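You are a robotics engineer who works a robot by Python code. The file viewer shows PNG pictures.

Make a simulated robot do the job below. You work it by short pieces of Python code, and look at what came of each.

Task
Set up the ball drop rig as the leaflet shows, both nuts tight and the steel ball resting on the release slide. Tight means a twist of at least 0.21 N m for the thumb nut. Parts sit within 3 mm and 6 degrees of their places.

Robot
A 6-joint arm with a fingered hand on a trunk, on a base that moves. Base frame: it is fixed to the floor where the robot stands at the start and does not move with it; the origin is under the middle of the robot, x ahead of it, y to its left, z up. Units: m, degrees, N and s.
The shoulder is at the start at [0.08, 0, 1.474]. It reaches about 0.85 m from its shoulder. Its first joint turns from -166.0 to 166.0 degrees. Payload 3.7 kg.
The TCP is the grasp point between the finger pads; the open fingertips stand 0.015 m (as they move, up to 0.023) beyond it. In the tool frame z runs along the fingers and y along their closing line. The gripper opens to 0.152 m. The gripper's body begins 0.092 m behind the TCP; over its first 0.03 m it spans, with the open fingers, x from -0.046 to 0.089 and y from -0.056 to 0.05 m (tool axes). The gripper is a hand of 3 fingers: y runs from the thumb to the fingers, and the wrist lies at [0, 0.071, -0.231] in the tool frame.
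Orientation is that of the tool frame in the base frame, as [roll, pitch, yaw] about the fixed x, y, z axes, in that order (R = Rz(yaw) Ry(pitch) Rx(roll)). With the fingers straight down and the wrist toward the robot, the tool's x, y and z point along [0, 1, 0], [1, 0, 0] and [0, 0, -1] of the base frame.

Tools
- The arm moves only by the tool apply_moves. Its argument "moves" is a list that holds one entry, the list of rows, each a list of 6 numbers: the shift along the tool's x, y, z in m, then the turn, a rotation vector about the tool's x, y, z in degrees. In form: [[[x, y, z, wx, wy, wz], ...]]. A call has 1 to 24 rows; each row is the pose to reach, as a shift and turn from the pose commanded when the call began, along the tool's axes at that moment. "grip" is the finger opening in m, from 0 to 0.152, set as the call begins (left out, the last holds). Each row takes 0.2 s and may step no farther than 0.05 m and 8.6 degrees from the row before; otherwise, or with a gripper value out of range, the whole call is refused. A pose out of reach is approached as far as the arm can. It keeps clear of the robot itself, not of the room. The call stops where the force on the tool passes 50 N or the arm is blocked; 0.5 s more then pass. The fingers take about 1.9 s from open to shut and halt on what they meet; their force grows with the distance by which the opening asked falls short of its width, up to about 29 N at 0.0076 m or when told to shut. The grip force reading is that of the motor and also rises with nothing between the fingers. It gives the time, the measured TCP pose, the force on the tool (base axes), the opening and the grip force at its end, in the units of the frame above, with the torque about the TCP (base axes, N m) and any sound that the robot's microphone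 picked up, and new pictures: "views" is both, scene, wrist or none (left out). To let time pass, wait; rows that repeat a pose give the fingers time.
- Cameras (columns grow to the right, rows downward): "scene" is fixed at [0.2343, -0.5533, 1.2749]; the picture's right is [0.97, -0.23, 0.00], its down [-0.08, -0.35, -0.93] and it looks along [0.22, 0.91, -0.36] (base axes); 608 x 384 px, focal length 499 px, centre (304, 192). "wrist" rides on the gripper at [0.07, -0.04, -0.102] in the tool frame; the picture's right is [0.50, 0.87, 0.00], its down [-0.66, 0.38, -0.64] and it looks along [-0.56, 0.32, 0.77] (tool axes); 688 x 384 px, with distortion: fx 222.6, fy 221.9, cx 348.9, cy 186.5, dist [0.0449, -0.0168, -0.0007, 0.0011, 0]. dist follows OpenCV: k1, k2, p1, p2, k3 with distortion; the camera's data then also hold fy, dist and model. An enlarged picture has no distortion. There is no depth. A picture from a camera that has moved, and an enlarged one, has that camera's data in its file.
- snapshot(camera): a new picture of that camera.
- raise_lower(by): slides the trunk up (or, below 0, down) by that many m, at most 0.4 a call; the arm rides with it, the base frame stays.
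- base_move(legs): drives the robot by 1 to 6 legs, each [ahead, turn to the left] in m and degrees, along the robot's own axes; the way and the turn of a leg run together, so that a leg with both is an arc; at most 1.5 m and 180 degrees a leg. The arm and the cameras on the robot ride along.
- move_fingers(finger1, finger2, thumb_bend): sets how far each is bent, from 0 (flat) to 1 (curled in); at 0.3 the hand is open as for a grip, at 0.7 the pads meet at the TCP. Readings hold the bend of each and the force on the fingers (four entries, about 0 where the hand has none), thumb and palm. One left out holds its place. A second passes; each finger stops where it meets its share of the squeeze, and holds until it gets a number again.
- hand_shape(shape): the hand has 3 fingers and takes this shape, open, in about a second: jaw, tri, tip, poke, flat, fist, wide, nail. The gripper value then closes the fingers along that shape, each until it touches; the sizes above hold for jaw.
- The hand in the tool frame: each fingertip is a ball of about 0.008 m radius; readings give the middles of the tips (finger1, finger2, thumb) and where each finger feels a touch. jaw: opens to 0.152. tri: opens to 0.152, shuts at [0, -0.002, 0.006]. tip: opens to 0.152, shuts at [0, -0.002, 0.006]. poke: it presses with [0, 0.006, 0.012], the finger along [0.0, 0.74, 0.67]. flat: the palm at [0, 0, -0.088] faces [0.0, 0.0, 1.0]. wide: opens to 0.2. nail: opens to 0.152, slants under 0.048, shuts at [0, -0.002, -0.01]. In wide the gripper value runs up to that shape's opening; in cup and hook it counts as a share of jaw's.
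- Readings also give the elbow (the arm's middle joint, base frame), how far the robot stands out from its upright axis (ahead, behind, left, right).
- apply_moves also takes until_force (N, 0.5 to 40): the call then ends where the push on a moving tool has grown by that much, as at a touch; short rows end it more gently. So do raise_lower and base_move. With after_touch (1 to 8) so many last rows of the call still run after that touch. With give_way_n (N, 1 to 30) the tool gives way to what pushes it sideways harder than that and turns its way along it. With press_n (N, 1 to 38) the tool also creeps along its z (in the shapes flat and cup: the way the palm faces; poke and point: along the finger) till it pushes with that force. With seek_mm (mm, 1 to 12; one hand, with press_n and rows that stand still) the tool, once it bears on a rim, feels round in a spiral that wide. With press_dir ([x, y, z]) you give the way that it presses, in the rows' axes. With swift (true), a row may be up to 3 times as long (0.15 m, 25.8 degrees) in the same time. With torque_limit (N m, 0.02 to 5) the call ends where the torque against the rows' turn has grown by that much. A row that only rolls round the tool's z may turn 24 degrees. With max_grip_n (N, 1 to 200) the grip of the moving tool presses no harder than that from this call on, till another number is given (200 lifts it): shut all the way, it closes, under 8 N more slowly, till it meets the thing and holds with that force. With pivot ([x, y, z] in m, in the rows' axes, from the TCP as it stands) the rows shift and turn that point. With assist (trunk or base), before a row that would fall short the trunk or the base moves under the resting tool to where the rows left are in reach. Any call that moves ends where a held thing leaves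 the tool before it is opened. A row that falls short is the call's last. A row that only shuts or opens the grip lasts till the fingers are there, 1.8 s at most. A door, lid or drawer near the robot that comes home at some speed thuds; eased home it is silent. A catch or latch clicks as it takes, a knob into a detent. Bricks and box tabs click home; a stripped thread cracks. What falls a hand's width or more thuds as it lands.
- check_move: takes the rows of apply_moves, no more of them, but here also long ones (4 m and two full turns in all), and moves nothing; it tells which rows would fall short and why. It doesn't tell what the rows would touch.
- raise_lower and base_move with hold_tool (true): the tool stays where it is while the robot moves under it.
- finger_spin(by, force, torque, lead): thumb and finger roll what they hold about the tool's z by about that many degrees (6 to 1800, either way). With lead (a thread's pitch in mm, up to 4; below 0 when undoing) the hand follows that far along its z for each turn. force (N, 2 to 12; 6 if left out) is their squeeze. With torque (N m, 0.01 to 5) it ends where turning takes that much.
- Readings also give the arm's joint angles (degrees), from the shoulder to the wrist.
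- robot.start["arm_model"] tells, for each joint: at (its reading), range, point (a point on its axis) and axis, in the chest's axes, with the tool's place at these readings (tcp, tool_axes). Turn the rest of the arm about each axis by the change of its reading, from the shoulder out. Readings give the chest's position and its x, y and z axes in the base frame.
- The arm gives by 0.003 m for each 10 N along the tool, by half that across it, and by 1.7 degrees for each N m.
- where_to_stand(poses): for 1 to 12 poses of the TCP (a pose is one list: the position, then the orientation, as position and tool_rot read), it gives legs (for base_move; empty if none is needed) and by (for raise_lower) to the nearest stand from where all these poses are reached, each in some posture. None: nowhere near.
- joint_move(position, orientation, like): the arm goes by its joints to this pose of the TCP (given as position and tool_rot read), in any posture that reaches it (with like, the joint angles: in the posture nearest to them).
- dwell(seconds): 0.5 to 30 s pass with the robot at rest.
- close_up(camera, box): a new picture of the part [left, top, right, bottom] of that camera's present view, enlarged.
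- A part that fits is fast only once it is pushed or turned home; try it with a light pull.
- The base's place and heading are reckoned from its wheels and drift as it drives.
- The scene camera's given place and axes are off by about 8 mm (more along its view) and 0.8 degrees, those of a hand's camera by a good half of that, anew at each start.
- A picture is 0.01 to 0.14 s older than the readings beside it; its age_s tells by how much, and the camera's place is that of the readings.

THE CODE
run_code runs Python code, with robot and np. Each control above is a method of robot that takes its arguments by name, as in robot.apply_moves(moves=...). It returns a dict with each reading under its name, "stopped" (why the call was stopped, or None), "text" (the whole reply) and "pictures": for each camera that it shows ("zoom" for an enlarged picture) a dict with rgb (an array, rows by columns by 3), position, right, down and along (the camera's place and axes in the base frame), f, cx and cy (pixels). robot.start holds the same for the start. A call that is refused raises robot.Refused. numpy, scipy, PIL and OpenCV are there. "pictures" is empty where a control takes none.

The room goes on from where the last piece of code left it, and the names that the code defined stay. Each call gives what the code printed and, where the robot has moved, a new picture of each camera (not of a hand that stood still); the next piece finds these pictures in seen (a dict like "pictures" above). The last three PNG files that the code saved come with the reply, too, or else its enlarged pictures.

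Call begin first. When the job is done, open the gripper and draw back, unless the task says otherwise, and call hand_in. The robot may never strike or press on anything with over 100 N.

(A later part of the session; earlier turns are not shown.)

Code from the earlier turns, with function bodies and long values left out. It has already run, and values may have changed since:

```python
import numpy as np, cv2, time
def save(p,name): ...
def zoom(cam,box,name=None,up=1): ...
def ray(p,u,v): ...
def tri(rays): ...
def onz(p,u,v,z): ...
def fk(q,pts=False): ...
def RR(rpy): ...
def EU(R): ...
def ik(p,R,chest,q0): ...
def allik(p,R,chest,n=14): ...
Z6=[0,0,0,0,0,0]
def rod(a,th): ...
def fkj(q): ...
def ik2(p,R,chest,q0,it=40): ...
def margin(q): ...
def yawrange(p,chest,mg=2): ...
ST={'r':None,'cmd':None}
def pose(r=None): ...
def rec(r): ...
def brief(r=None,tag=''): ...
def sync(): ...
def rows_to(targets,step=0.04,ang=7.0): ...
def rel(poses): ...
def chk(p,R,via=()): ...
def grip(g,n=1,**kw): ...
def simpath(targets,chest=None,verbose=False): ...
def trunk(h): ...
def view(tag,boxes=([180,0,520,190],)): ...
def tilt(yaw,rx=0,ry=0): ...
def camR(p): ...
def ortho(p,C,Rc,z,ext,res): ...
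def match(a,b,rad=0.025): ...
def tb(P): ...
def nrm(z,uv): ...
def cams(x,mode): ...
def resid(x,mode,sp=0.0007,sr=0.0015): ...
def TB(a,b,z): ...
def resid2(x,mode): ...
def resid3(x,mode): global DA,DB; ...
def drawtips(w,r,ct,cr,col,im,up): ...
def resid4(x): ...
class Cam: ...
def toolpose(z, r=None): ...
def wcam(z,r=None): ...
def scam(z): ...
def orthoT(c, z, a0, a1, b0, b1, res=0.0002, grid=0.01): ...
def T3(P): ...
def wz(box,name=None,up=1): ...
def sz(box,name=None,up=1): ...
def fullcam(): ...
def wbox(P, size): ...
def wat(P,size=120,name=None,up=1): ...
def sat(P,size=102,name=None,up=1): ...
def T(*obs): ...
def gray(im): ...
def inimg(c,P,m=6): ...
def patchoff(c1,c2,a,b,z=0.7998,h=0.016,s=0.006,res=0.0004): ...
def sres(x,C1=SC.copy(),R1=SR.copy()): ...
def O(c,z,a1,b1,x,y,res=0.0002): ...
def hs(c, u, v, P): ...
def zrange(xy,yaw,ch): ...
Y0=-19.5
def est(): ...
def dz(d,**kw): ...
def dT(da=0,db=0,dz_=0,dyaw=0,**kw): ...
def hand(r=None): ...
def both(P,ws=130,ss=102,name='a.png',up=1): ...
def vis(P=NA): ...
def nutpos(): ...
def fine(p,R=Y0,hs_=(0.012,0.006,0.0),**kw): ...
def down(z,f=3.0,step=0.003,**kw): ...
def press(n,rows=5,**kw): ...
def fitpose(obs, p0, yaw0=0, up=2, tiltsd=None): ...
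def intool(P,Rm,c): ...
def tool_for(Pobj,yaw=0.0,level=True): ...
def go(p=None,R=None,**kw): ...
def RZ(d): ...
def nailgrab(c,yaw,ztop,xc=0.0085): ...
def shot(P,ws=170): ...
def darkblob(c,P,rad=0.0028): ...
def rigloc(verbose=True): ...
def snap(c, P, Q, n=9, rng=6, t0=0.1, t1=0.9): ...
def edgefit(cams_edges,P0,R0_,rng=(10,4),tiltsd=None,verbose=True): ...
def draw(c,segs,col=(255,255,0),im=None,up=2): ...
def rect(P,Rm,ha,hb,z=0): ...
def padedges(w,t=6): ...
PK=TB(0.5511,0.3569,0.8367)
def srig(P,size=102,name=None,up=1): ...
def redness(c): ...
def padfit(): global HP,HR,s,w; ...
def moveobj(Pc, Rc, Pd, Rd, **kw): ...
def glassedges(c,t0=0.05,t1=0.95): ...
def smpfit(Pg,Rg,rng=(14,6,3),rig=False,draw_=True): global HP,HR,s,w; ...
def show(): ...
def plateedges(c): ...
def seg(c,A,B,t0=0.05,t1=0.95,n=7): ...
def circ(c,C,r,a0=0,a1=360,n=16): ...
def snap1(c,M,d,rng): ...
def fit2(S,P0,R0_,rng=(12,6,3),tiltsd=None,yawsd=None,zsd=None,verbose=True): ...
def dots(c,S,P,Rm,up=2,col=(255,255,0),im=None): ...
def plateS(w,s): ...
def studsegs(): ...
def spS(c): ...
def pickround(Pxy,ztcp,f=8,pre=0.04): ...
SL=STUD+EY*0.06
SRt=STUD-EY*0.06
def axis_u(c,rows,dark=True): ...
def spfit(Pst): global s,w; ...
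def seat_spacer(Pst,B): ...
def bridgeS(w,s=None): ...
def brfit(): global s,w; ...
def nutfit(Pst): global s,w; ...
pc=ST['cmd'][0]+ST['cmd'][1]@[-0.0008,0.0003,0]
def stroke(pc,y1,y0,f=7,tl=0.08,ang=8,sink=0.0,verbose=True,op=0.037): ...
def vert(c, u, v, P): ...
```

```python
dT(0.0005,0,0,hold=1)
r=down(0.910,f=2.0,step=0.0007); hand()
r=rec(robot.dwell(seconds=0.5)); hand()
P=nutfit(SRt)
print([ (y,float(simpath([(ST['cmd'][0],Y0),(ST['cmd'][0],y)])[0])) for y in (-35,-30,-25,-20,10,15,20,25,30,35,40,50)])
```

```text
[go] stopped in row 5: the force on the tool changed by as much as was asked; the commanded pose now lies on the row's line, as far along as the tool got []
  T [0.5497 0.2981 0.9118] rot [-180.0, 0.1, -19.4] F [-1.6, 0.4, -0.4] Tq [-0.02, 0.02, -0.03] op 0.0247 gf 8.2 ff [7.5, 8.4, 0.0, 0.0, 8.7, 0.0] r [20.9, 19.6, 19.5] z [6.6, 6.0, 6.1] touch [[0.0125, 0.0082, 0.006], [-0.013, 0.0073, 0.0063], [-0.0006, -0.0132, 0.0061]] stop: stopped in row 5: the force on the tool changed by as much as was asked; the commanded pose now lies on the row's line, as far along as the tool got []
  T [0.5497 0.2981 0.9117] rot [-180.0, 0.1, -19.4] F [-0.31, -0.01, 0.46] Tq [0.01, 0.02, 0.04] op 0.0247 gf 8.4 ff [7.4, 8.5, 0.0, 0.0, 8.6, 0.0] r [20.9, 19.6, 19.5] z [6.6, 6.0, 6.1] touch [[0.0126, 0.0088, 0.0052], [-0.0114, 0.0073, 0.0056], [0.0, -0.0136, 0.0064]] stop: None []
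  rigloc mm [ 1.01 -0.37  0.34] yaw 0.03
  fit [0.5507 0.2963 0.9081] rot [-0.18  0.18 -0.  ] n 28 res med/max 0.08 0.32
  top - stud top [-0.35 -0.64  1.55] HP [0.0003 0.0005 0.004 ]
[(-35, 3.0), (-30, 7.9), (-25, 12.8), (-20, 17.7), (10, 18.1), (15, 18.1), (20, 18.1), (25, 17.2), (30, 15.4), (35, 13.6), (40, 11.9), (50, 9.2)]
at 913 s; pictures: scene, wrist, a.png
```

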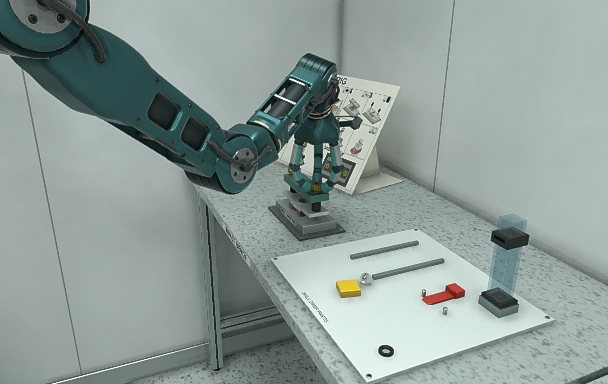

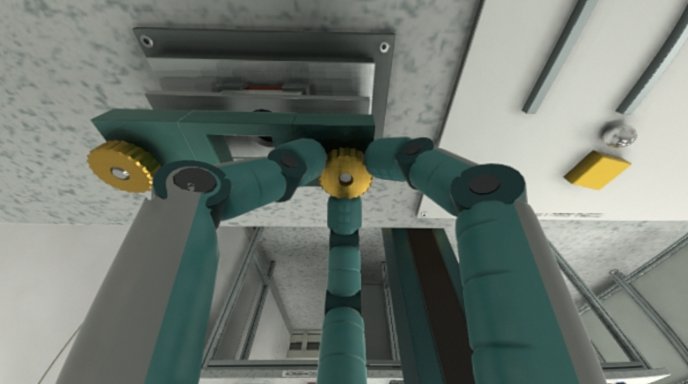

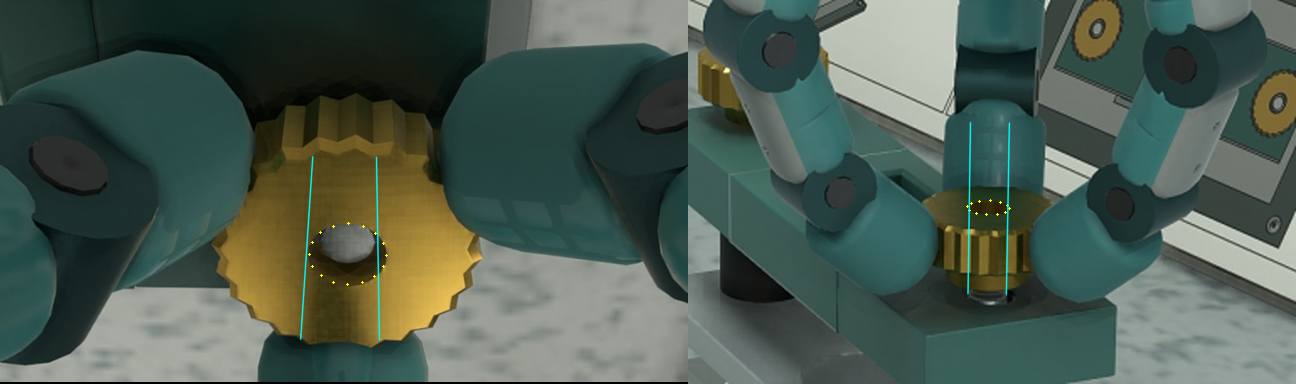

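```python
dz(-0.0004,hold=2); hand()
pcB=ST['cmd'][0].copy(); pcB+=ST['cmd'][1]@[0.0002,0.0003,0]
r=go(pcB,-26,ang=3,torque_limit=0.08); hand()
pcB[2]-=0.0005
for i in range(3):
    pcB[2]-=0.00022
    r=stroke(pcB,38,-26,ang=8,verbose=(i==0),tl=0.09)
    if r['stopped']: hand(); break
HP=np.array([0.0002,0.0003,0.0036])
P=nutfit(SRt)
```

```text
T [0.5497 0.2981 0.9118] rot [-180.0, 0.1, -19.4] F [0.05, -0.15, 0.26] Tq [0.01, 0.02, -0.01] op 0.0247 gf 8.5 ff [7.3, 8.0, 0.1, 0.0, 8.5, 0.1] r [20.9, 19.6, 19.5] z [6.6, 6.0, 6.1] touch [[0.0128, 0.0086, 0.0058], [-0.012, 0.0072, 0.0061], [0.0004, -0.0141, 0.0063]] stop: None []
  T [0.5498 0.298  0.9116] rot [-180.0, -0.1, -25.8] F [-1.2, 1.8, 0.3] Tq [0.03, 0.03, 0.02] op 0.0246 gf 8.7 ff [10.4, 11.6, 0.1, 0.0, 11.5, 0.0] r [20.7, 19.6, 19.5] z [5.2, 6.0, 6.1] touch [[0.0133, 0.0085, 0.0049], [-0.0119, 0.0067, 0.0061], [0.0, -0.015, 0.0056]] stop: None []
  T [0.5487 0.2968 0.9093] rot [-179.9, -0.1, 38.0] F [-0.19, 0.17, 0.2] Tq [0.02, 0.02, -0.01] op 0.0271 gf 6.7 ff [5.4, 5.7, 0.1, 0.1, 5.7, 0.0] r [21.8, 19.8, 20.0] z [5.2, 6.5, 5.3] touch [[0.0141, 0.0074, 0.0054], [-0.0115, 0.0069, 0.0058], [-0.0006, -0.0142, 0.006]] stop: None []
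  T [0.549  0.2979 0.9103] rot [-179.8, -0.1, -26.2] F [-1.6, 2.7, 0.7] Tq [0.05, 0.03, -0.01] op 0.0265 gf 6.7 ff [4.9, 6.5, 0.0, 0.1, 5.7, 0.0] r [21.8, 19.8, 20.0] z [5.2, 6.5, 5.3] touch [[0.0125, 0.0082, 0.0051], [-0.0119, 0.0075, 0.0057], [-0.0002, -0.0138, 0.006]] stop: None []
  rigloc mm [ 1.11 -0.35 -0.5 ] yaw 0.06
  fit [0.551  0.2951 0.9048] rot [ 6.56 -1.23 -0.  ] n 16 res med/max 0.16 2.23
  top - stud top [-0.09 -1.79 -1.75] HP [0.0013 0.0007 0.0046]
at 934 s; pictures: scene, wrist, a.png
```

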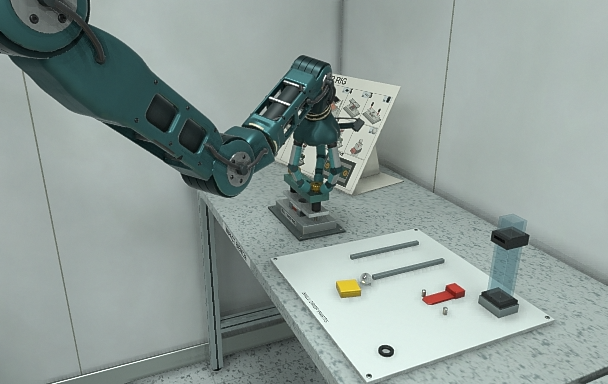

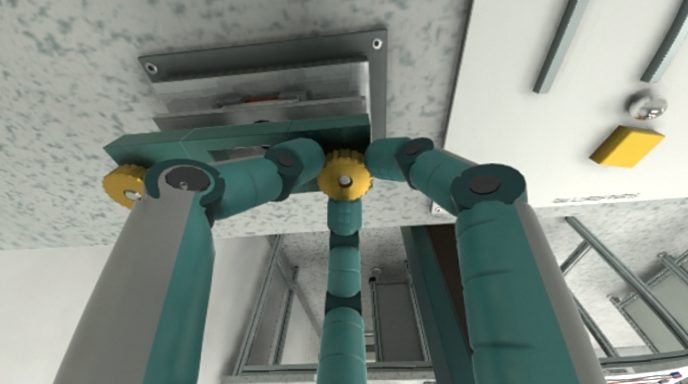

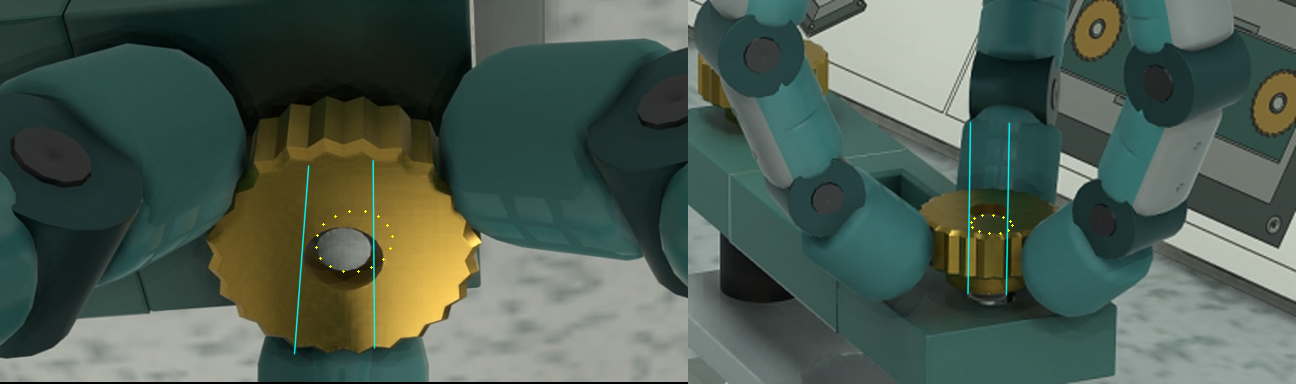

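```python
pcB+=TB(-0.0001,0.0004,0)
for i in range(12):
    pcB[2]-=0.00022
    r=stroke(pcB,38,-26,ang=8,verbose=False,tl=0.08)
    if r['stopped']: hand(); break
print(i); hand()
grip(0.048,3); go(np.r_[pcB[:2],0.95],Y0,step=0.01)
w=wat(SRt-[0,0,0.012],100,'w.png',1); s=srig(PK+[0,0,0.04],102,'s.png',2)
```

```text
11
  T [0.5509 0.2976 0.9059] rot [-179.8, 0.1, -26.2] F [-0.6, 0.2, -0.2] Tq [0.0, 0.0, 0.07] op 0.0247 gf 5.9 ff [4.9, 4.3, 0.0, 0.0, 5.4, 0.1] r [20.3, 20.3, 20.2] z [6.2, 5.7, 5.3] touch [[0.0126, 0.0071, 0.0069], [-0.012, 0.0081, 0.0061], [-0.0011, -0.015, 0.0058]] stop: None []
at 1014 s; pictures: scene, wrist, w.png, s.png
```

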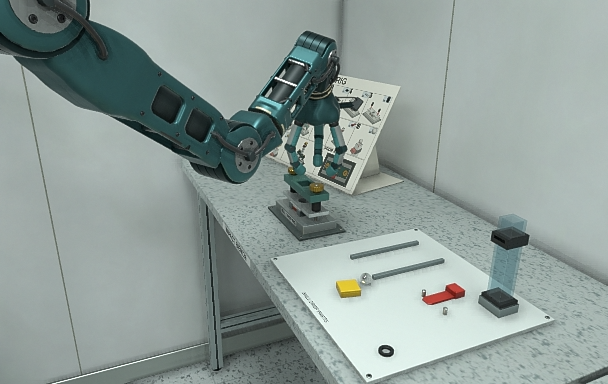

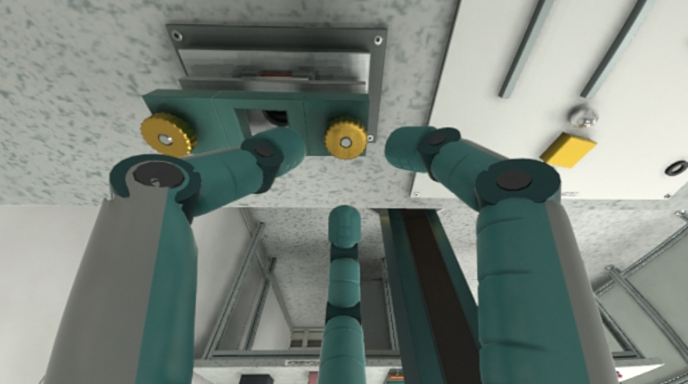

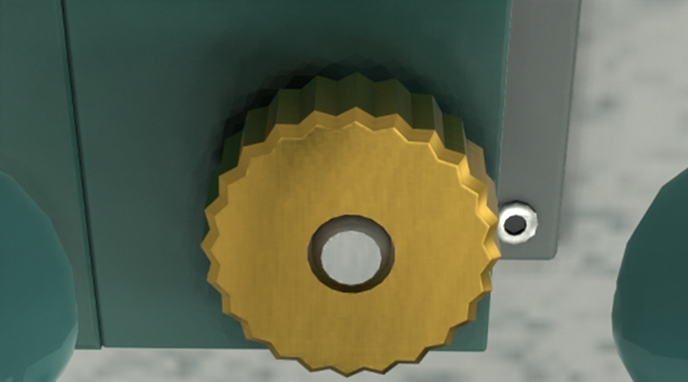

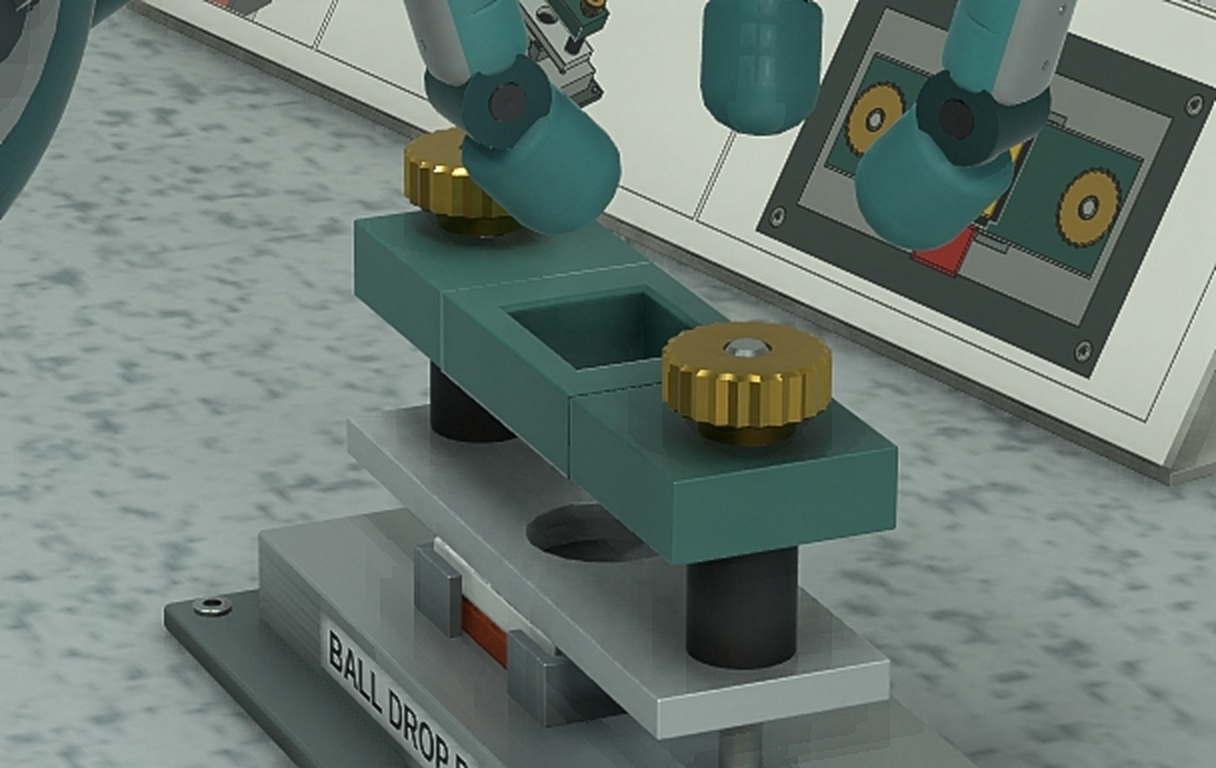

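```python
def tq(n=4):
    v=[];f=[]
    for i in range(n):
        r=rec(robot.apply_moves(moves=[[Z6]])); v.append(r['wrist_torque']); f.append(r['wrist_force'])
    snd=[l for l in r['text'].split('\n') if 'sound' in l or 'heard' in l]
    return np.mean(v,0),np.mean(f,0),snd
def creep(pc,y1,y0,f,target,dy=6,op=0.037,n=3):
    grip(op,2); go(pc,y1,ang=20,hold=1)
    t0,f0,_=tq(4)
    grip(0.0,3,max_grip_n=min(f,8)); grip(0.0,3,max_grip_n=f)
    t,F,_=tq(n); print('  open',t0.round(3),'gripped',t.round(3),F.round(1),ST['r']['finger forces'])
    y=y1
    while y>y0:
        y=max(y0,y-dy); r=go(pc,y,ang=3); snd=[l for l in r['text'].split('\n') if 'sound' in l or 'heard' in l]
        t,F,s2=tq(n); print('  y',y,ST['r']['tool_rot'][2],'Tz',t[2].round(3),'T',t[:2].round(2),'F',F.round(1),snd+s2)
        if t[2]>=target: return y,t[2]
    return y,t[2]
go(pcB+[0,0,0.01],Y0,step=0.01); go(pcB,Y0,step=0.004)
print(creep(pcB,38,-26,10,0.09,dy=8))
```

```text
open [0.005 0.008 0.002] gripped [ 0.007  0.01  -0.027] [-0.4  0.5 -0.3] [7.3, 6.2, 0.0, 0.0, 7.3, 0.0]
  y 30 30.0 Tz 0.03 T [ 0.   -0.02] F [ 0.  -0.7  0.2] []
  y 22 22.4 Tz 0.023 T [ 0.   -0.03] F [ 0.3  2.  -0.2] []
  y 14 14.2 Tz 0.007 T [ 0.02 -0.03] F [ 0.6  0.9 -0.2] []
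  y 6 6.1 Tz 0.05 T [0.01 0.01] F [0.4 0.3 0.4] []
  y -2 -1.8 Tz 0.0 T [0.01 0.02] F [ 0.2 -1.  -0. ] []
  y -10 -10.0 Tz 0.04 T [ 0.03 -0.02] F [ 2.7  0.1 -0.1] []
  y -18 -17.6 Tz 0.027 T [ 0.02 -0.04] F [1.6 2.1 0.3] []
  y -26 -26.0 Tz 0.047 T [0.01 0.  ] F [0.8 0.1 0.4] []
(-26, np.float64(0.04666666666666667))
at 1043 s; pictures: scene, wrist
```

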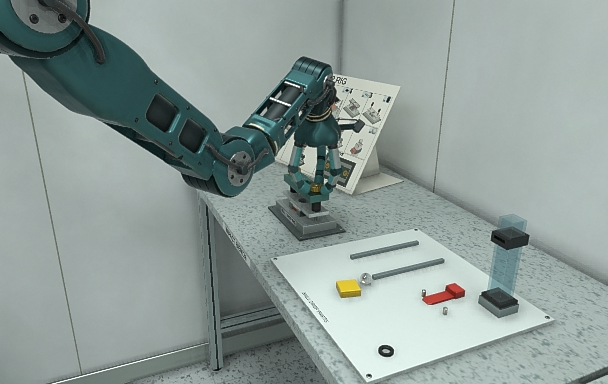

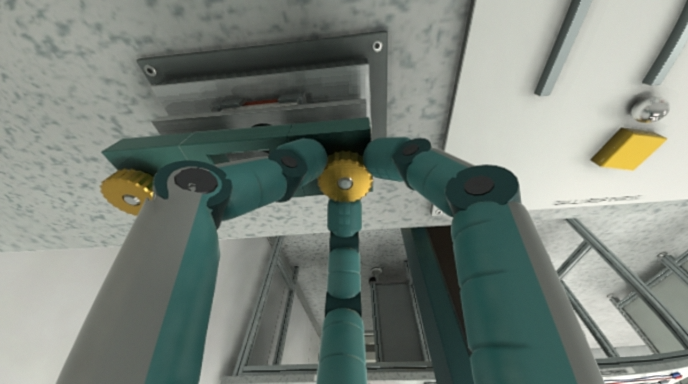

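```python
s_ref=s
pcB[2]-=0.0002
print(creep(pcB,38,-26,10,0.09,dy=8))
s=srig(PK+[0,0,0.04],102)
d=np.abs(s.rgb.astype(int)-s_ref.rgb.astype(int)).clip(0,85).astype(np.uint8)*3
save(np.hstack([s.rgb,d]),'s.png')
```

```text
open [-0.005  0.002  0.   ] gripped [ 0.017 -0.01  -0.053] [ 0.1  1.1 -0.2] [6.4, 5.3, 0.0, 0.0, 6.6, 0.0]
  y 30 30.2 Tz 0.01 T [0.02 0.  ] F [-0.3 -0.1  0.2] []
  y 22 22.0 Tz 0.05 T [ 0.   -0.01] F [-0.2 -0.3 -0.4] []
  y 14 14.2 Tz 0.0 T [ 0.01 -0.01] F [ 0.1  2.3 -0.2] []
  y 6 6.1 Tz 0.023 T [0.03 0.  ] F [0.8 2.7 0.3] []
  y -2 -1.8 Tz 0.027 T [ 0.02 -0.01] F [1.2 2.3 0.3] []
  y -10 -10.0 Tz 0.027 T [ 0.04 -0.03] F [2.5 2.8 0.1] []
  y -18 -17.8 Tz 0.05 T [0.03 0.01] F [ 2.8  3.1 -0.2] []
  y -26 -26.0 Tz 0.027 T [0. 0.] F [ 2.1  3.1 -0. ] []
(-26, np.float64(0.02666666666666667))
at 1070 s; pictures: scene, wrist, s.png
```

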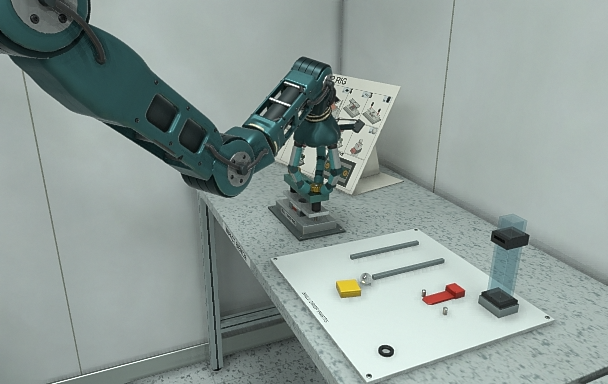

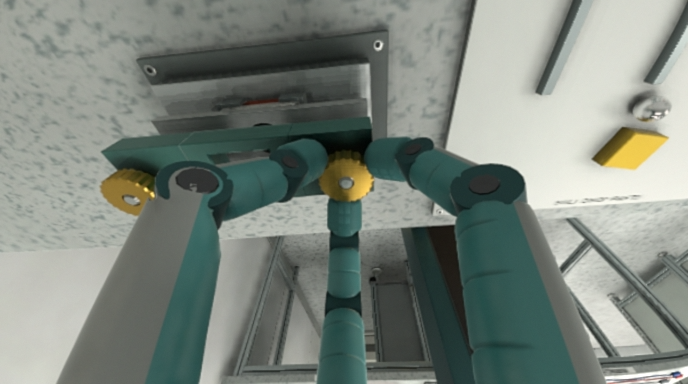

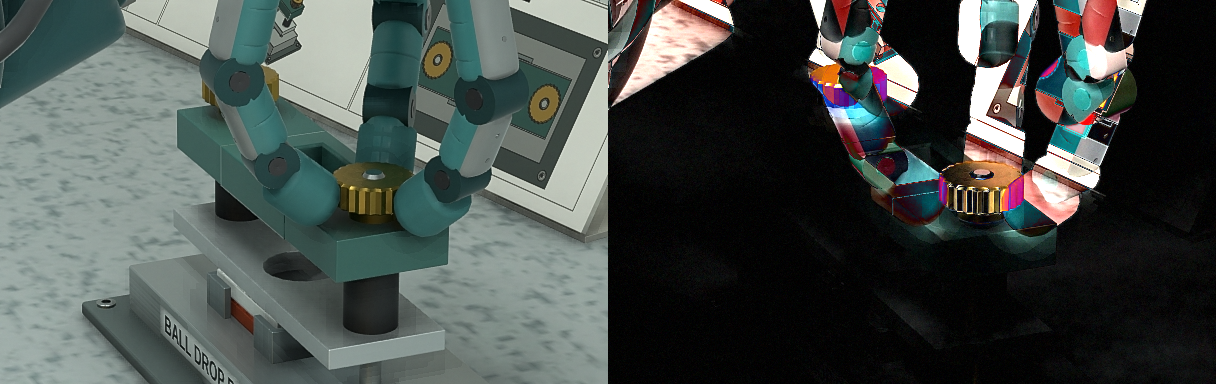

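```python
def stackdiff(name='s.png'):
    s=srig(PK+[0,0,0.04],102)
    d=np.abs(s.rgb.astype(int)-s_ref.rgb.astype(int)).clip(0,85).astype(np.uint8)*3
    save(np.hstack([s.rgb,d]),name)
pcB+=TB(0.0003,0.0003,-0.0002)
print(creep(pcB,38,-26,10,0.085,dy=8))
stackdiff()
```

```text
open [-0.003  0.002  0.   ] gripped [ 0.    -0.003 -0.03 ] [ 0.2 -0.3 -0.5] [6.1, 6.2, 0.0, 0.0, 5.0, 0.1]
  y 30 30.1 Tz 0.04 T [-0.02 -0.  ] F [-0.3  0.1  0.1] []
  y 22 22.4 Tz 0.013 T [-0.   -0.01] F [-0.9 -0.4 -0.5] []
  y 14 14.4 Tz 0.037 T [-0.    0.01] F [-2.7  0.3  0.2] []
  y 6 6.2 Tz 0.013 T [ 0.   -0.01] F [-2.5  1.8 -0.5] []
  y -2 -1.9 Tz 0.007 T [-0.02  0.  ] F [-0.9  0.1  0.1] []
  y -10 -9.7 Tz 0.017 T [-0.    0.04] F [-2.1  0.4  0.5] []
  y -18 -18.0 Tz 0.033 T [ 0.02 -0.02] F [0.8 2.9 0.4] []
  y -26 -25.7 Tz 0.047 T [0.01 0.01] F [ 0.7  3.  -0.1] []
(-26, np.float64(0.04666666666666667))
at 1103 s; pictures: scene, wrist, s.png
```

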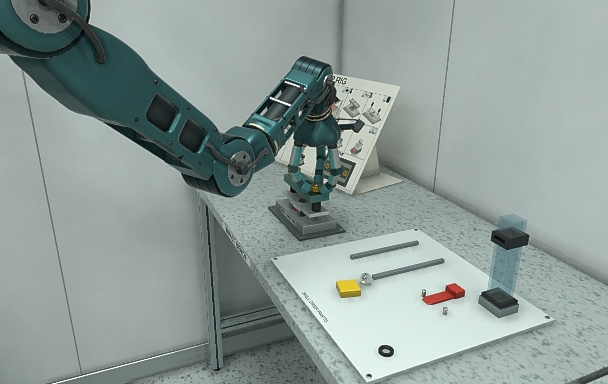

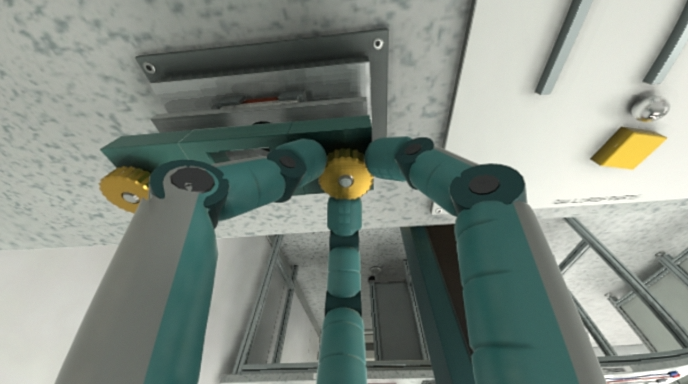

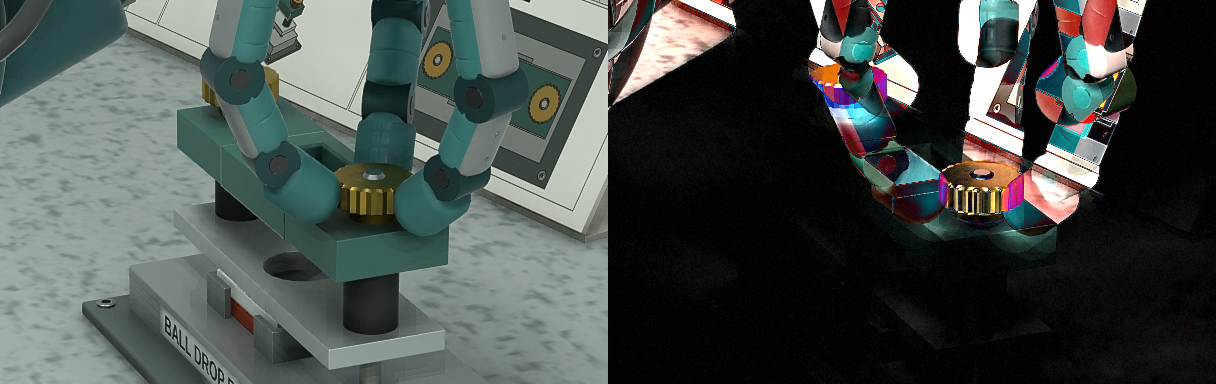

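```python
def shift(s,box):
    x0,y0,x1,y1=box
    A=cv2.cvtColor(s_ref.rgb,cv2.COLOR_RGB2GRAY).astype(np.float32); B=cv2.cvtColor(s.rgb,cv2.COLOR_RGB2GRAY).astype(np.float32)
    W=np.eye(2,3,dtype=np.float32); cc,W=cv2.findTransformECC(A[y0:y1,x0:x1],B[y0:y1,x0:x1],W,cv2.MOTION_TRANSLATION,(3,100,1e-6),None,3)
    return W[:,2].round(2)
def stackshift():
    s=srig(PK+[0,0,0.04],102)
    return dict(bridgeR=shift(s,(322,255,456,290)),plateR=shift(s,(315,335,450,375)),plateL=shift(s,(165,200,205,240)),bridgeL=shift(s,(168,125,198,170)))
print(stackshift())
for k in range(3):
    pcB[2]-=0.0001
    y,t=creep(pcB,38,-26,10,0.085,dy=8)
    sh=stackshift(); print(sh)
    if t>=0.085 or abs(sh['bridgeR'][1])>0.3: break
stackdiff()
```

```text
{'bridgeR': array([-0.06,  0.03], dtype=float32), 'plateR': array([-0.04,  0.04], dtype=float32), 'plateL': array([ 0.05, -0.02], dtype=float32), 'bridgeL': array([-0.01, -0.01], dtype=float32)}
  open [ 0.005 -0.008 -0.   ] gripped [ 0.007  0.013 -0.037] [ 0.1 -0.8  0.2] [9.0, 9.2, 0.0, 0.0, 8.1, 0.1]
  y 30 30.4 Tz 0.023 T [ 0. -0.] F [-0.5 -0.6 -0.1] []
  y 22 22.2 Tz 0.027 T [ 0.   -0.03] F [ 1.5 -1.3  0.5] []
  y 14 14.2 Tz 0.02 T [ 0.03 -0.01] F [-0.  -0.9  0.1] []
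  y 6 6.0 Tz 0.033 T [ 0. -0.] F [-0.6 -0.9 -1.9] []
  y -2 -2.1 Tz 0.033 T [0.01 0.01] F [-1.  -1.9 -1.5] []
  y -10 -9.6 Tz 0.05 T [0.01 0.02] F [-0.6  1.  -1.7] []
  y -18 -17.7 Tz 0.033 T [ 0.01 -0.  ] F [-0.4  1.1 -2.2] []
  y -26 -25.6 Tz 0.03 T [-0.   -0.02] F [ 1.7  1.2 -1.2] []
{'bridgeR': array([-0.05,  0.05], dtype=float32), 'plateR': array([-0.09,  0.05], dtype=float32), 'plateL': array([0.18, 0.02], dtype=float32), 'bridgeL': array([-0., -0.], dtype=float32)}
  open [ 0.008 -0.008  0.008] gripped [ 0.033 -0.033 -0.017] [ 0.7 -0.   0.3] [6.7, 5.2, 0.0, 0.0, 5.7, 0.0]
  y 30 30.3 Tz 0.033 T [ 0.04 -0.03] F [0.5 1.6 0.7] []
  y 22 22.2 Tz 0.023 T [ 0.01 -0.01] F [-0.6  0.1  0.1] []
  y 14 14.1 Tz 0.017 T [ 0.03 -0.01] F [ 0.2  1.9 -0. ] []
  y 6 6.3 Tz 0.027 T [ 0.03 -0.02] F [0.8 2.5 0. ] []
  y -2 -1.9 Tz 0.04 T [ 0.02 -0.04] F [0.8 1.9 0.4] []
  y -10 -10.0 Tz 0.043 T [ 0.01 -0.02] F [1.4 3.1 0.3] []
  y -18 -17.7 Tz 0.023 T [-0.01 -0.03] F [ 2.   2.7 -0.1] []
  y -26 -26.0 Tz 0.033 T [-0.01 -0.01] F [2.9 2.8 0.3] []
{'bridgeR': array([-0.06,  0.05], dtype=float32), 'plateR': array([-0.05,  0.04], dtype=float32), 'plateL': array([0.04, 0.02], dtype=float32), 'bridgeL': array([0.01, 0.02], dtype=float32)}
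  open [-0.008 -0.012 -0.01 ] gripped [ 0.027  0.01  -0.043] [0.1 0.7 0.3] [7.4, 5.3, 0.0, 0.0, 8.0, 0.0]
  y 30 30.3 Tz 0.043 T [-0.   -0.01] F [ 0.2 -0.3  0.6] []
  y 22 22.1 Tz 0.023 T [-0.01 -0.03] F [ 1.9 -1.1  0.2] []
  y 14 14.2 Tz 0.037 T [0.01 0.01] F [ 0.  -0.2  0. ] []
  y 6 6.4 Tz 0.013 T [ 0.02 -0.01] F [0.6 1.9 0.2] []
  y -2 -1.9 Tz 0.027 T [ 0.02 -0.01] F [-0.1 -0.8  0. ] []
  y -10 -9.9 Tz 0.017 T [-0.  0.] F [ 0.  -0.5  0.3] []
  y -18 -17.8 Tz 0.04 T [-0.01 -0.  ] F [ 0.3 -0.7  0. ] []
  y -26 -25.9 Tz 0.013 T [-0.01 -0.03] F [2.4 0.2 0.2] []
{'bridgeR': array([-0.03,  0.06], dtype=float32), 'plateR': array([-0.09,  0.06], dtype=float32), 'plateL': array([ 0.04, -0.  ], dtype=float32), 'bridgeL': array([ 0.01, -0.  ], dtype=float32)}
at 1188 s; pictures: scene, wrist, s.png
```

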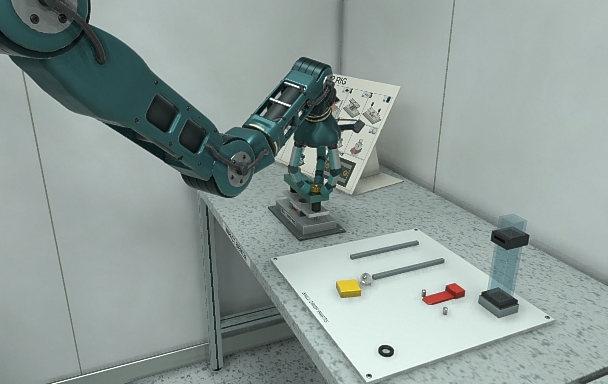

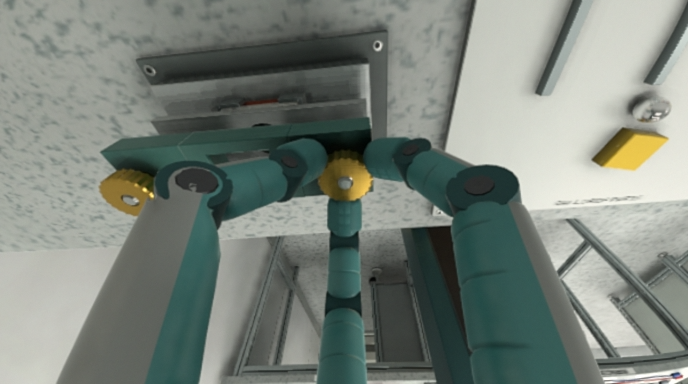

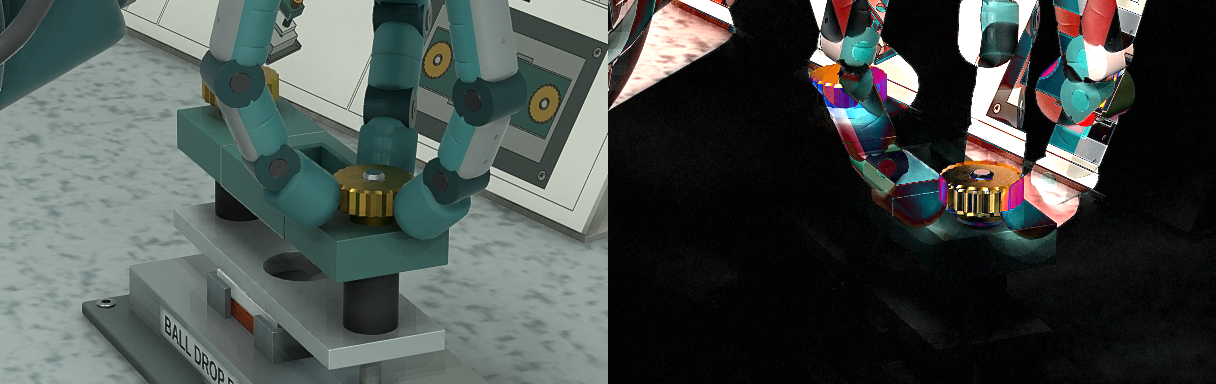

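```python
grip(0.048,3); go(np.r_[pcB[:2],0.975],Y0,step=0.01)
s1=srig(SRt-[0,0,0.012],50,'s1.png',2); s2=srig(SL-[0,0,0.012],50,'s2.png',2)
for c,P in ((s1,SRt),(s2,SL)):
    n=(c.C-P);n[2]=0;n/=np.linalg.norm(n)
    print('stud top',c.proj(P)*2,'hub front at bridge top',c.proj(np.r_[P[:2],0.889]+n*0.009)*2,'1mm',(c.proj(P)-c.proj(P+[0,0,0.001]))*2)
```

```text
stud top [623.8281 267.3243] hub front at bridge top [620.246  491.6662] 1mm [-0.1717 10.7543]
stud top [615.4211 275.3333] hub front at bridge top [615.6848 478.974 ] 1mm [0.0128 9.9225]
at 1192 s; pictures: scene, wrist, s1.png, s2.png
```

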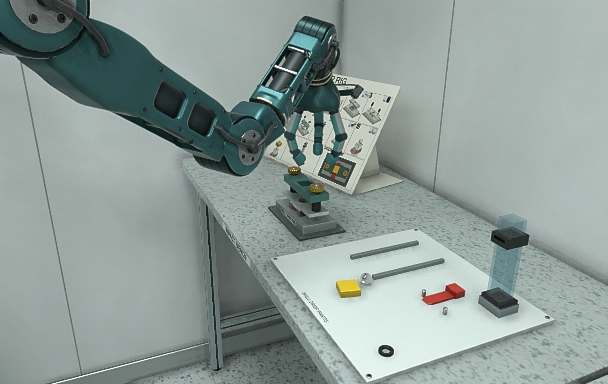

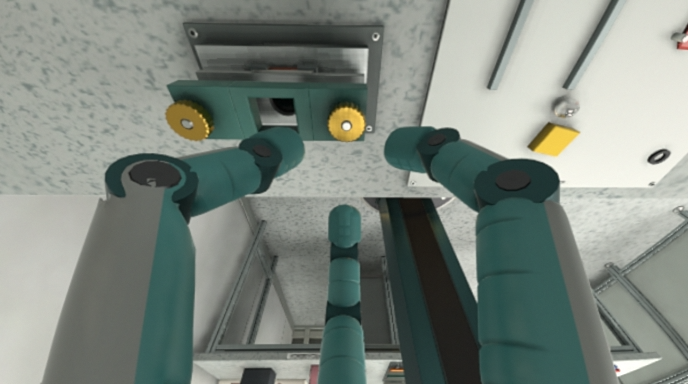

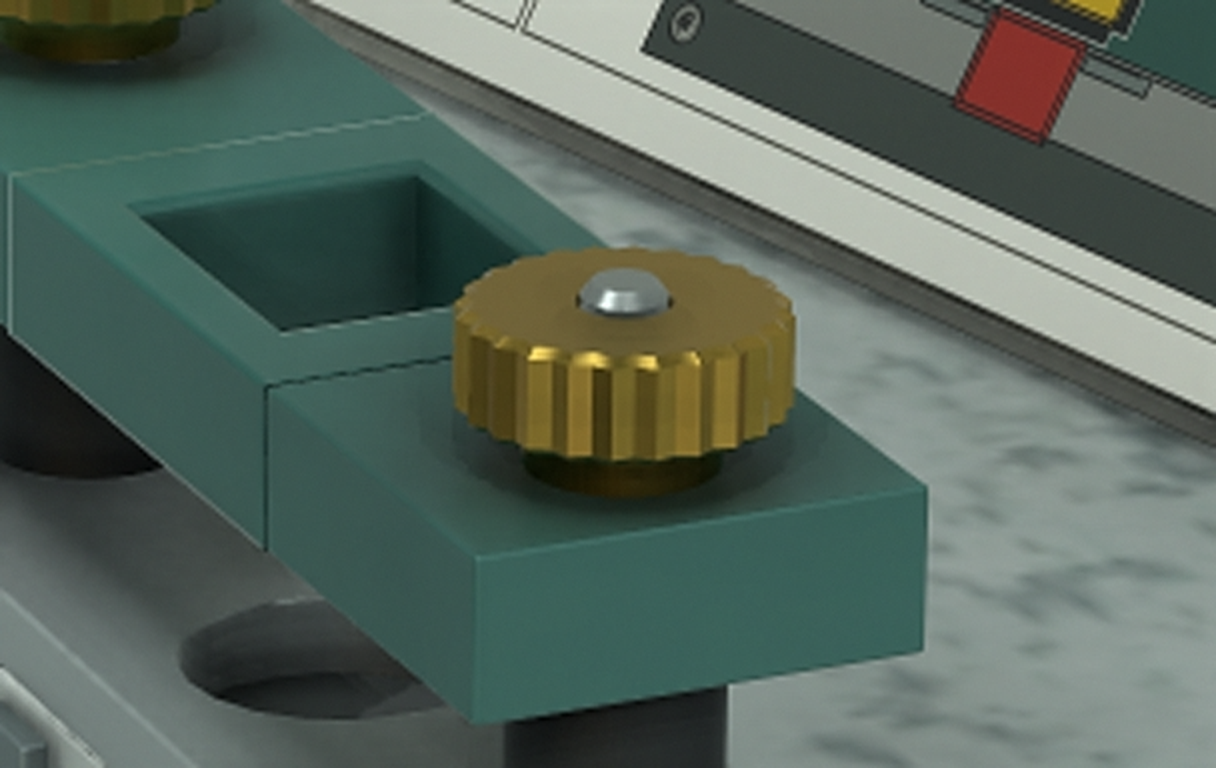

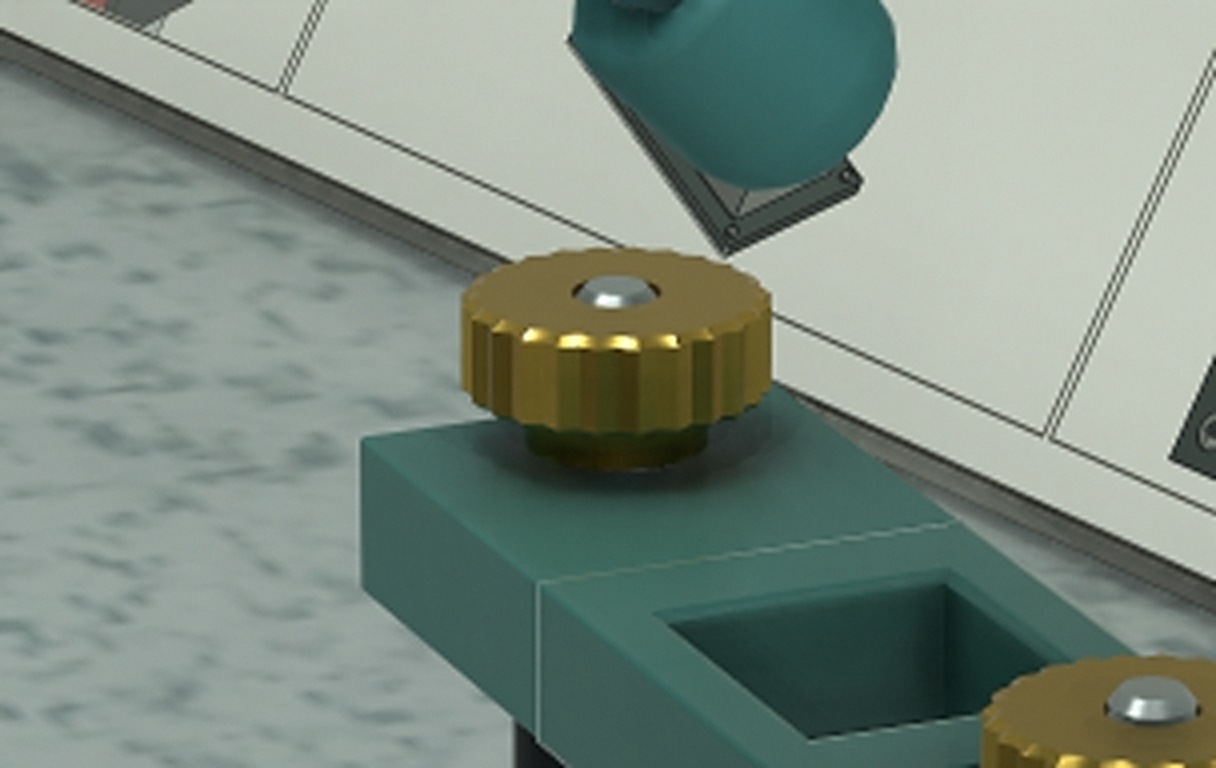

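```python
def toA():
    go(np.r_[ST['cmd'][0][:2],0.95],Y0,step=0.01)
    go(TB(0.5511,0.37,0.95),Y0,step=0.02)
    trunk(1.205)
    go(np.r_[pc[:2],0.95],Y0,step=0.02); go(pc+[0,0,0.012],Y0,step=0.008); go(pc,Y0,step=0.004,hold=1); hand()
print(T3(pc),T3(pcB))
toA()
for i in range(10):
    pc[2]-=0.000128
    r=stroke(pc,15,-22,ang=8,verbose=(i==0),tl=0.08)
    if r['stopped']: hand(); break
print(i); hand(); print(stackshift()); stackdiff()
```

```text
[0.5503 0.417  0.9084] [0.5504 0.2976 0.9069]
trunk [0.0005, -0.0006, 1.2064] None moved [-0.0011 -0.001  -0.0001]
  T [0.5498 0.4174 0.9087] rot [179.8, 0.3, -19.1] F [0.2, 0.0, 0.1] Tq [-0.03, 0.0, 0.01] op 0.0479 gf 0.1 ff [0.0, 0.1, 0.0, 0.0, 0.1, 0.1] r [31.8, 32.0, 32.4] z [7.3, 5.7, 5.8] touch None stop: None []
  T [0.5491 0.4174 0.91  ] rot [-179.9, 0.4, 15.3] F [0.28, -0.47, -0.12] Tq [-0.02, 0.01, -0.03] op 0.0253 gf 4.9 ff [4.8, 4.4, 0.0, 0.0, 3.2, 0.0] r [21.2, 20.7, 19.8] z [6.0, 6.2, 5.8] touch [[0.0143, 0.0075, 0.0066], [-0.0118, 0.0072, 0.0061], [-0.0003, -0.0141, 0.0066]] stop: None []
  T [0.5502 0.4173 0.9094] rot [-179.7, 0.2, -21.9] F [-0.2, -0.6, 0.7] Tq [0.01, 0.01, 0.0] op 0.0253 gf 4.7 ff [5.0, 4.4, 0.0, 0.1, 3.3, 0.0] r [21.2, 20.7, 19.8] z [6.0, 6.2, 5.8] touch [[0.0133, 0.0082, 0.0056], [-0.0125, 0.0065, 0.0061], [-0.0007, -0.0136, 0.0058]] stop: None []
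9
  T [0.5505 0.4185 0.9068] rot [-179.8, 0.5, -21.5] F [-0.8, -0.2, 0.0] Tq [0.01, -0.01, 0.04] op 0.0248 gf 5.2 ff [4.7, 4.4, 0.1, 0.1, 4.2, 0.0] r [21.7, 20.2, 20.5] z [5.9, 6.1, 6.0] touch [[0.0144, 0.0073, 0.0058], [-0.0119, 0.0084, 0.0062], [-0.0013, -0.014, 0.0059]] stop: None []
{'bridgeR': array([ 0.11, -0.03], dtype=float32), 'plateR': array([ 0.14, -0.24], dtype=float32), 'plateL': array([-0.78,  0.32], dtype=float32), 'bridgeL': array([ 0.08, -0.03], dtype=float32)}
at 1250 s; pictures: scene, wrist, s.png
```

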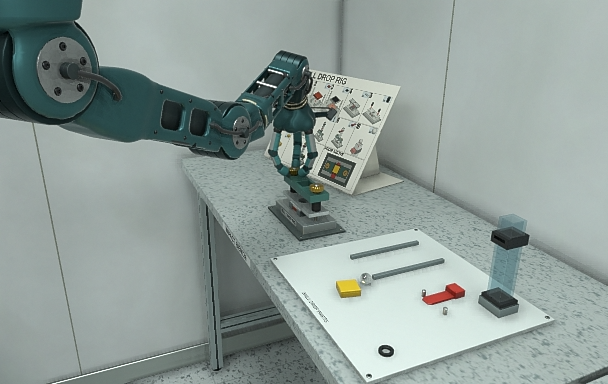

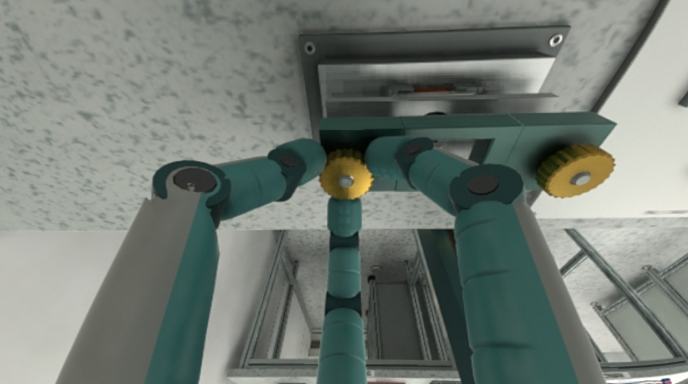

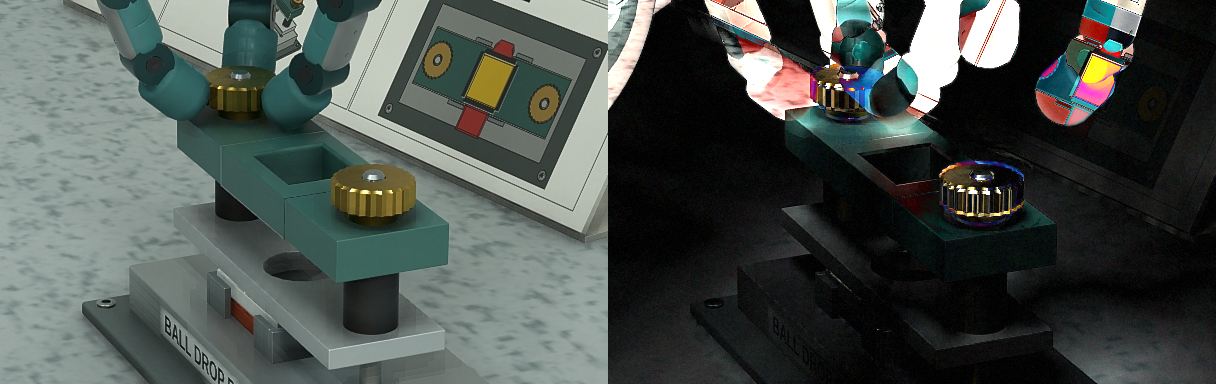

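```python
s_ref=srig(PK+[0,0,0.04],102)
for k in range(3):
    pc[2]-=0.0001
    y,t=creep(pc,15,-21,10,0.085,dy=6)
    sh=stackshift(); print(sh)
    if t>=0.085 or abs(sh['bridgeL'][1])>0.4: break
stackdiff()
```

```text
open [ 0.005 -0.012 -0.01 ] gripped [-0.007  0.023 -0.013] [-2.5 -0.3  0.2] [8.5, 9.2, 0.0, 0.1, 8.1, 0.0]
  y 9 9.2 Tz 0.013 T [-0.01  0.01] F [-2.9  0.2  0.6] []
  y 3 3.4 Tz 0.02 T [0.02 0.03] F [-2.5  1.1 -0. ] []
  y -3 -2.4 Tz 0.043 T [0.   0.01] F [-2.9  1.9  0. ] []
  y -9 -8.5 Tz 0.03 T [-0.01  0.01] F [-2.1  0.7  0.1] []
  y -15 -14.5 Tz 0.037 T [0.01 0.02] F [-2.4  1.5  0.1] []
  y -21 -20.5 Tz 0.033 T [ 0.01 -0.01] F [-0.9  1.1  0.3] []
{'bridgeR': array([-0.01, -0.03], dtype=float32), 'plateR': array([-0.14, -0.12], dtype=float32), 'plateL': array([-0.04,  0.03], dtype=float32), 'bridgeL': array([-0.08,  0.07], dtype=float32)}
  open [-0.005 -0.005  0.   ] gripped [-0.007 -0.01   0.013] [-1.6  2.2  0.2] [9.2, 9.0, 0.0, 0.1, 8.6, 0.0]
  y 9 9.3 Tz 0.04 T [0.   0.01] F [-0.3  2.   0.2] []
  y 3 3.5 Tz 0.023 T [ 0.01 -0.04] F [0.4 2.2 0.4] []
  y -3 -2.7 Tz 0.04 T [ 0.   -0.01] F [ 0.9  1.8 -0.2] []
  y -9 -8.4 Tz 0.003 T [-0.   -0.01] F [ 0.2  1.5 -2.1] []
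  y -15 -14.8 Tz 0.037 T [-0.02  0.01] F [-0.1  2.2 -0.1] []
  y -21 -20.7 Tz 0.033 T [0.01 0.01] F [ 0.1  2.3 -0.6] []
{'bridgeR': array([-0.01, -0.03], dtype=float32), 'plateR': array([-0.18, -0.13], dtype=float32), 'plateL': array([0.19, 0.17], dtype=float32), 'bridgeL': array([-0.25,  0.3 ], dtype=float32)}
  open [ 0.02   0.018 -0.005] gripped [-0.01  -0.     0.033] [-0.4 -0.8 -0.1] [8.1, 8.1, 0.0, 0.0, 6.9, 0.0]
  y 9 9.5 Tz 0.013 T [ 0.01 -0.01] F [ 1.6 -0.9  0. ] []
  y 3 3.3 Tz 0.04 T [-0.04 -0.03] F [ 2.3 -1.9 -0. ] []
  y -3 -2.4 Tz 0.033 T [-0.01 -0.01] F [ 2.1 -2.5  0.1] []
  y -9 -8.8 Tz 0.043 T [ 0.   -0.02] F [-0.1 -1.3 -0. ] []
  y -15 -14.6 Tz 0.053 T [-0.02 -0.03] F [ 2.  -1.6  0.9] []
  y -21 -20.8 Tz 0.007 T [-0.01 -0.01] F [ 2.3 -2.3 -0.2] []
{'bridgeR': array([-0.04, -0.16], dtype=float32), 'plateR': array([-0.27, -0.22], dtype=float32), 'plateL': array([0.58, 0.37], dtype=float32), 'bridgeL': array([-0.57,  0.62], dtype=float32)}
at 1322 s; pictures: scene, wrist, s.png
```

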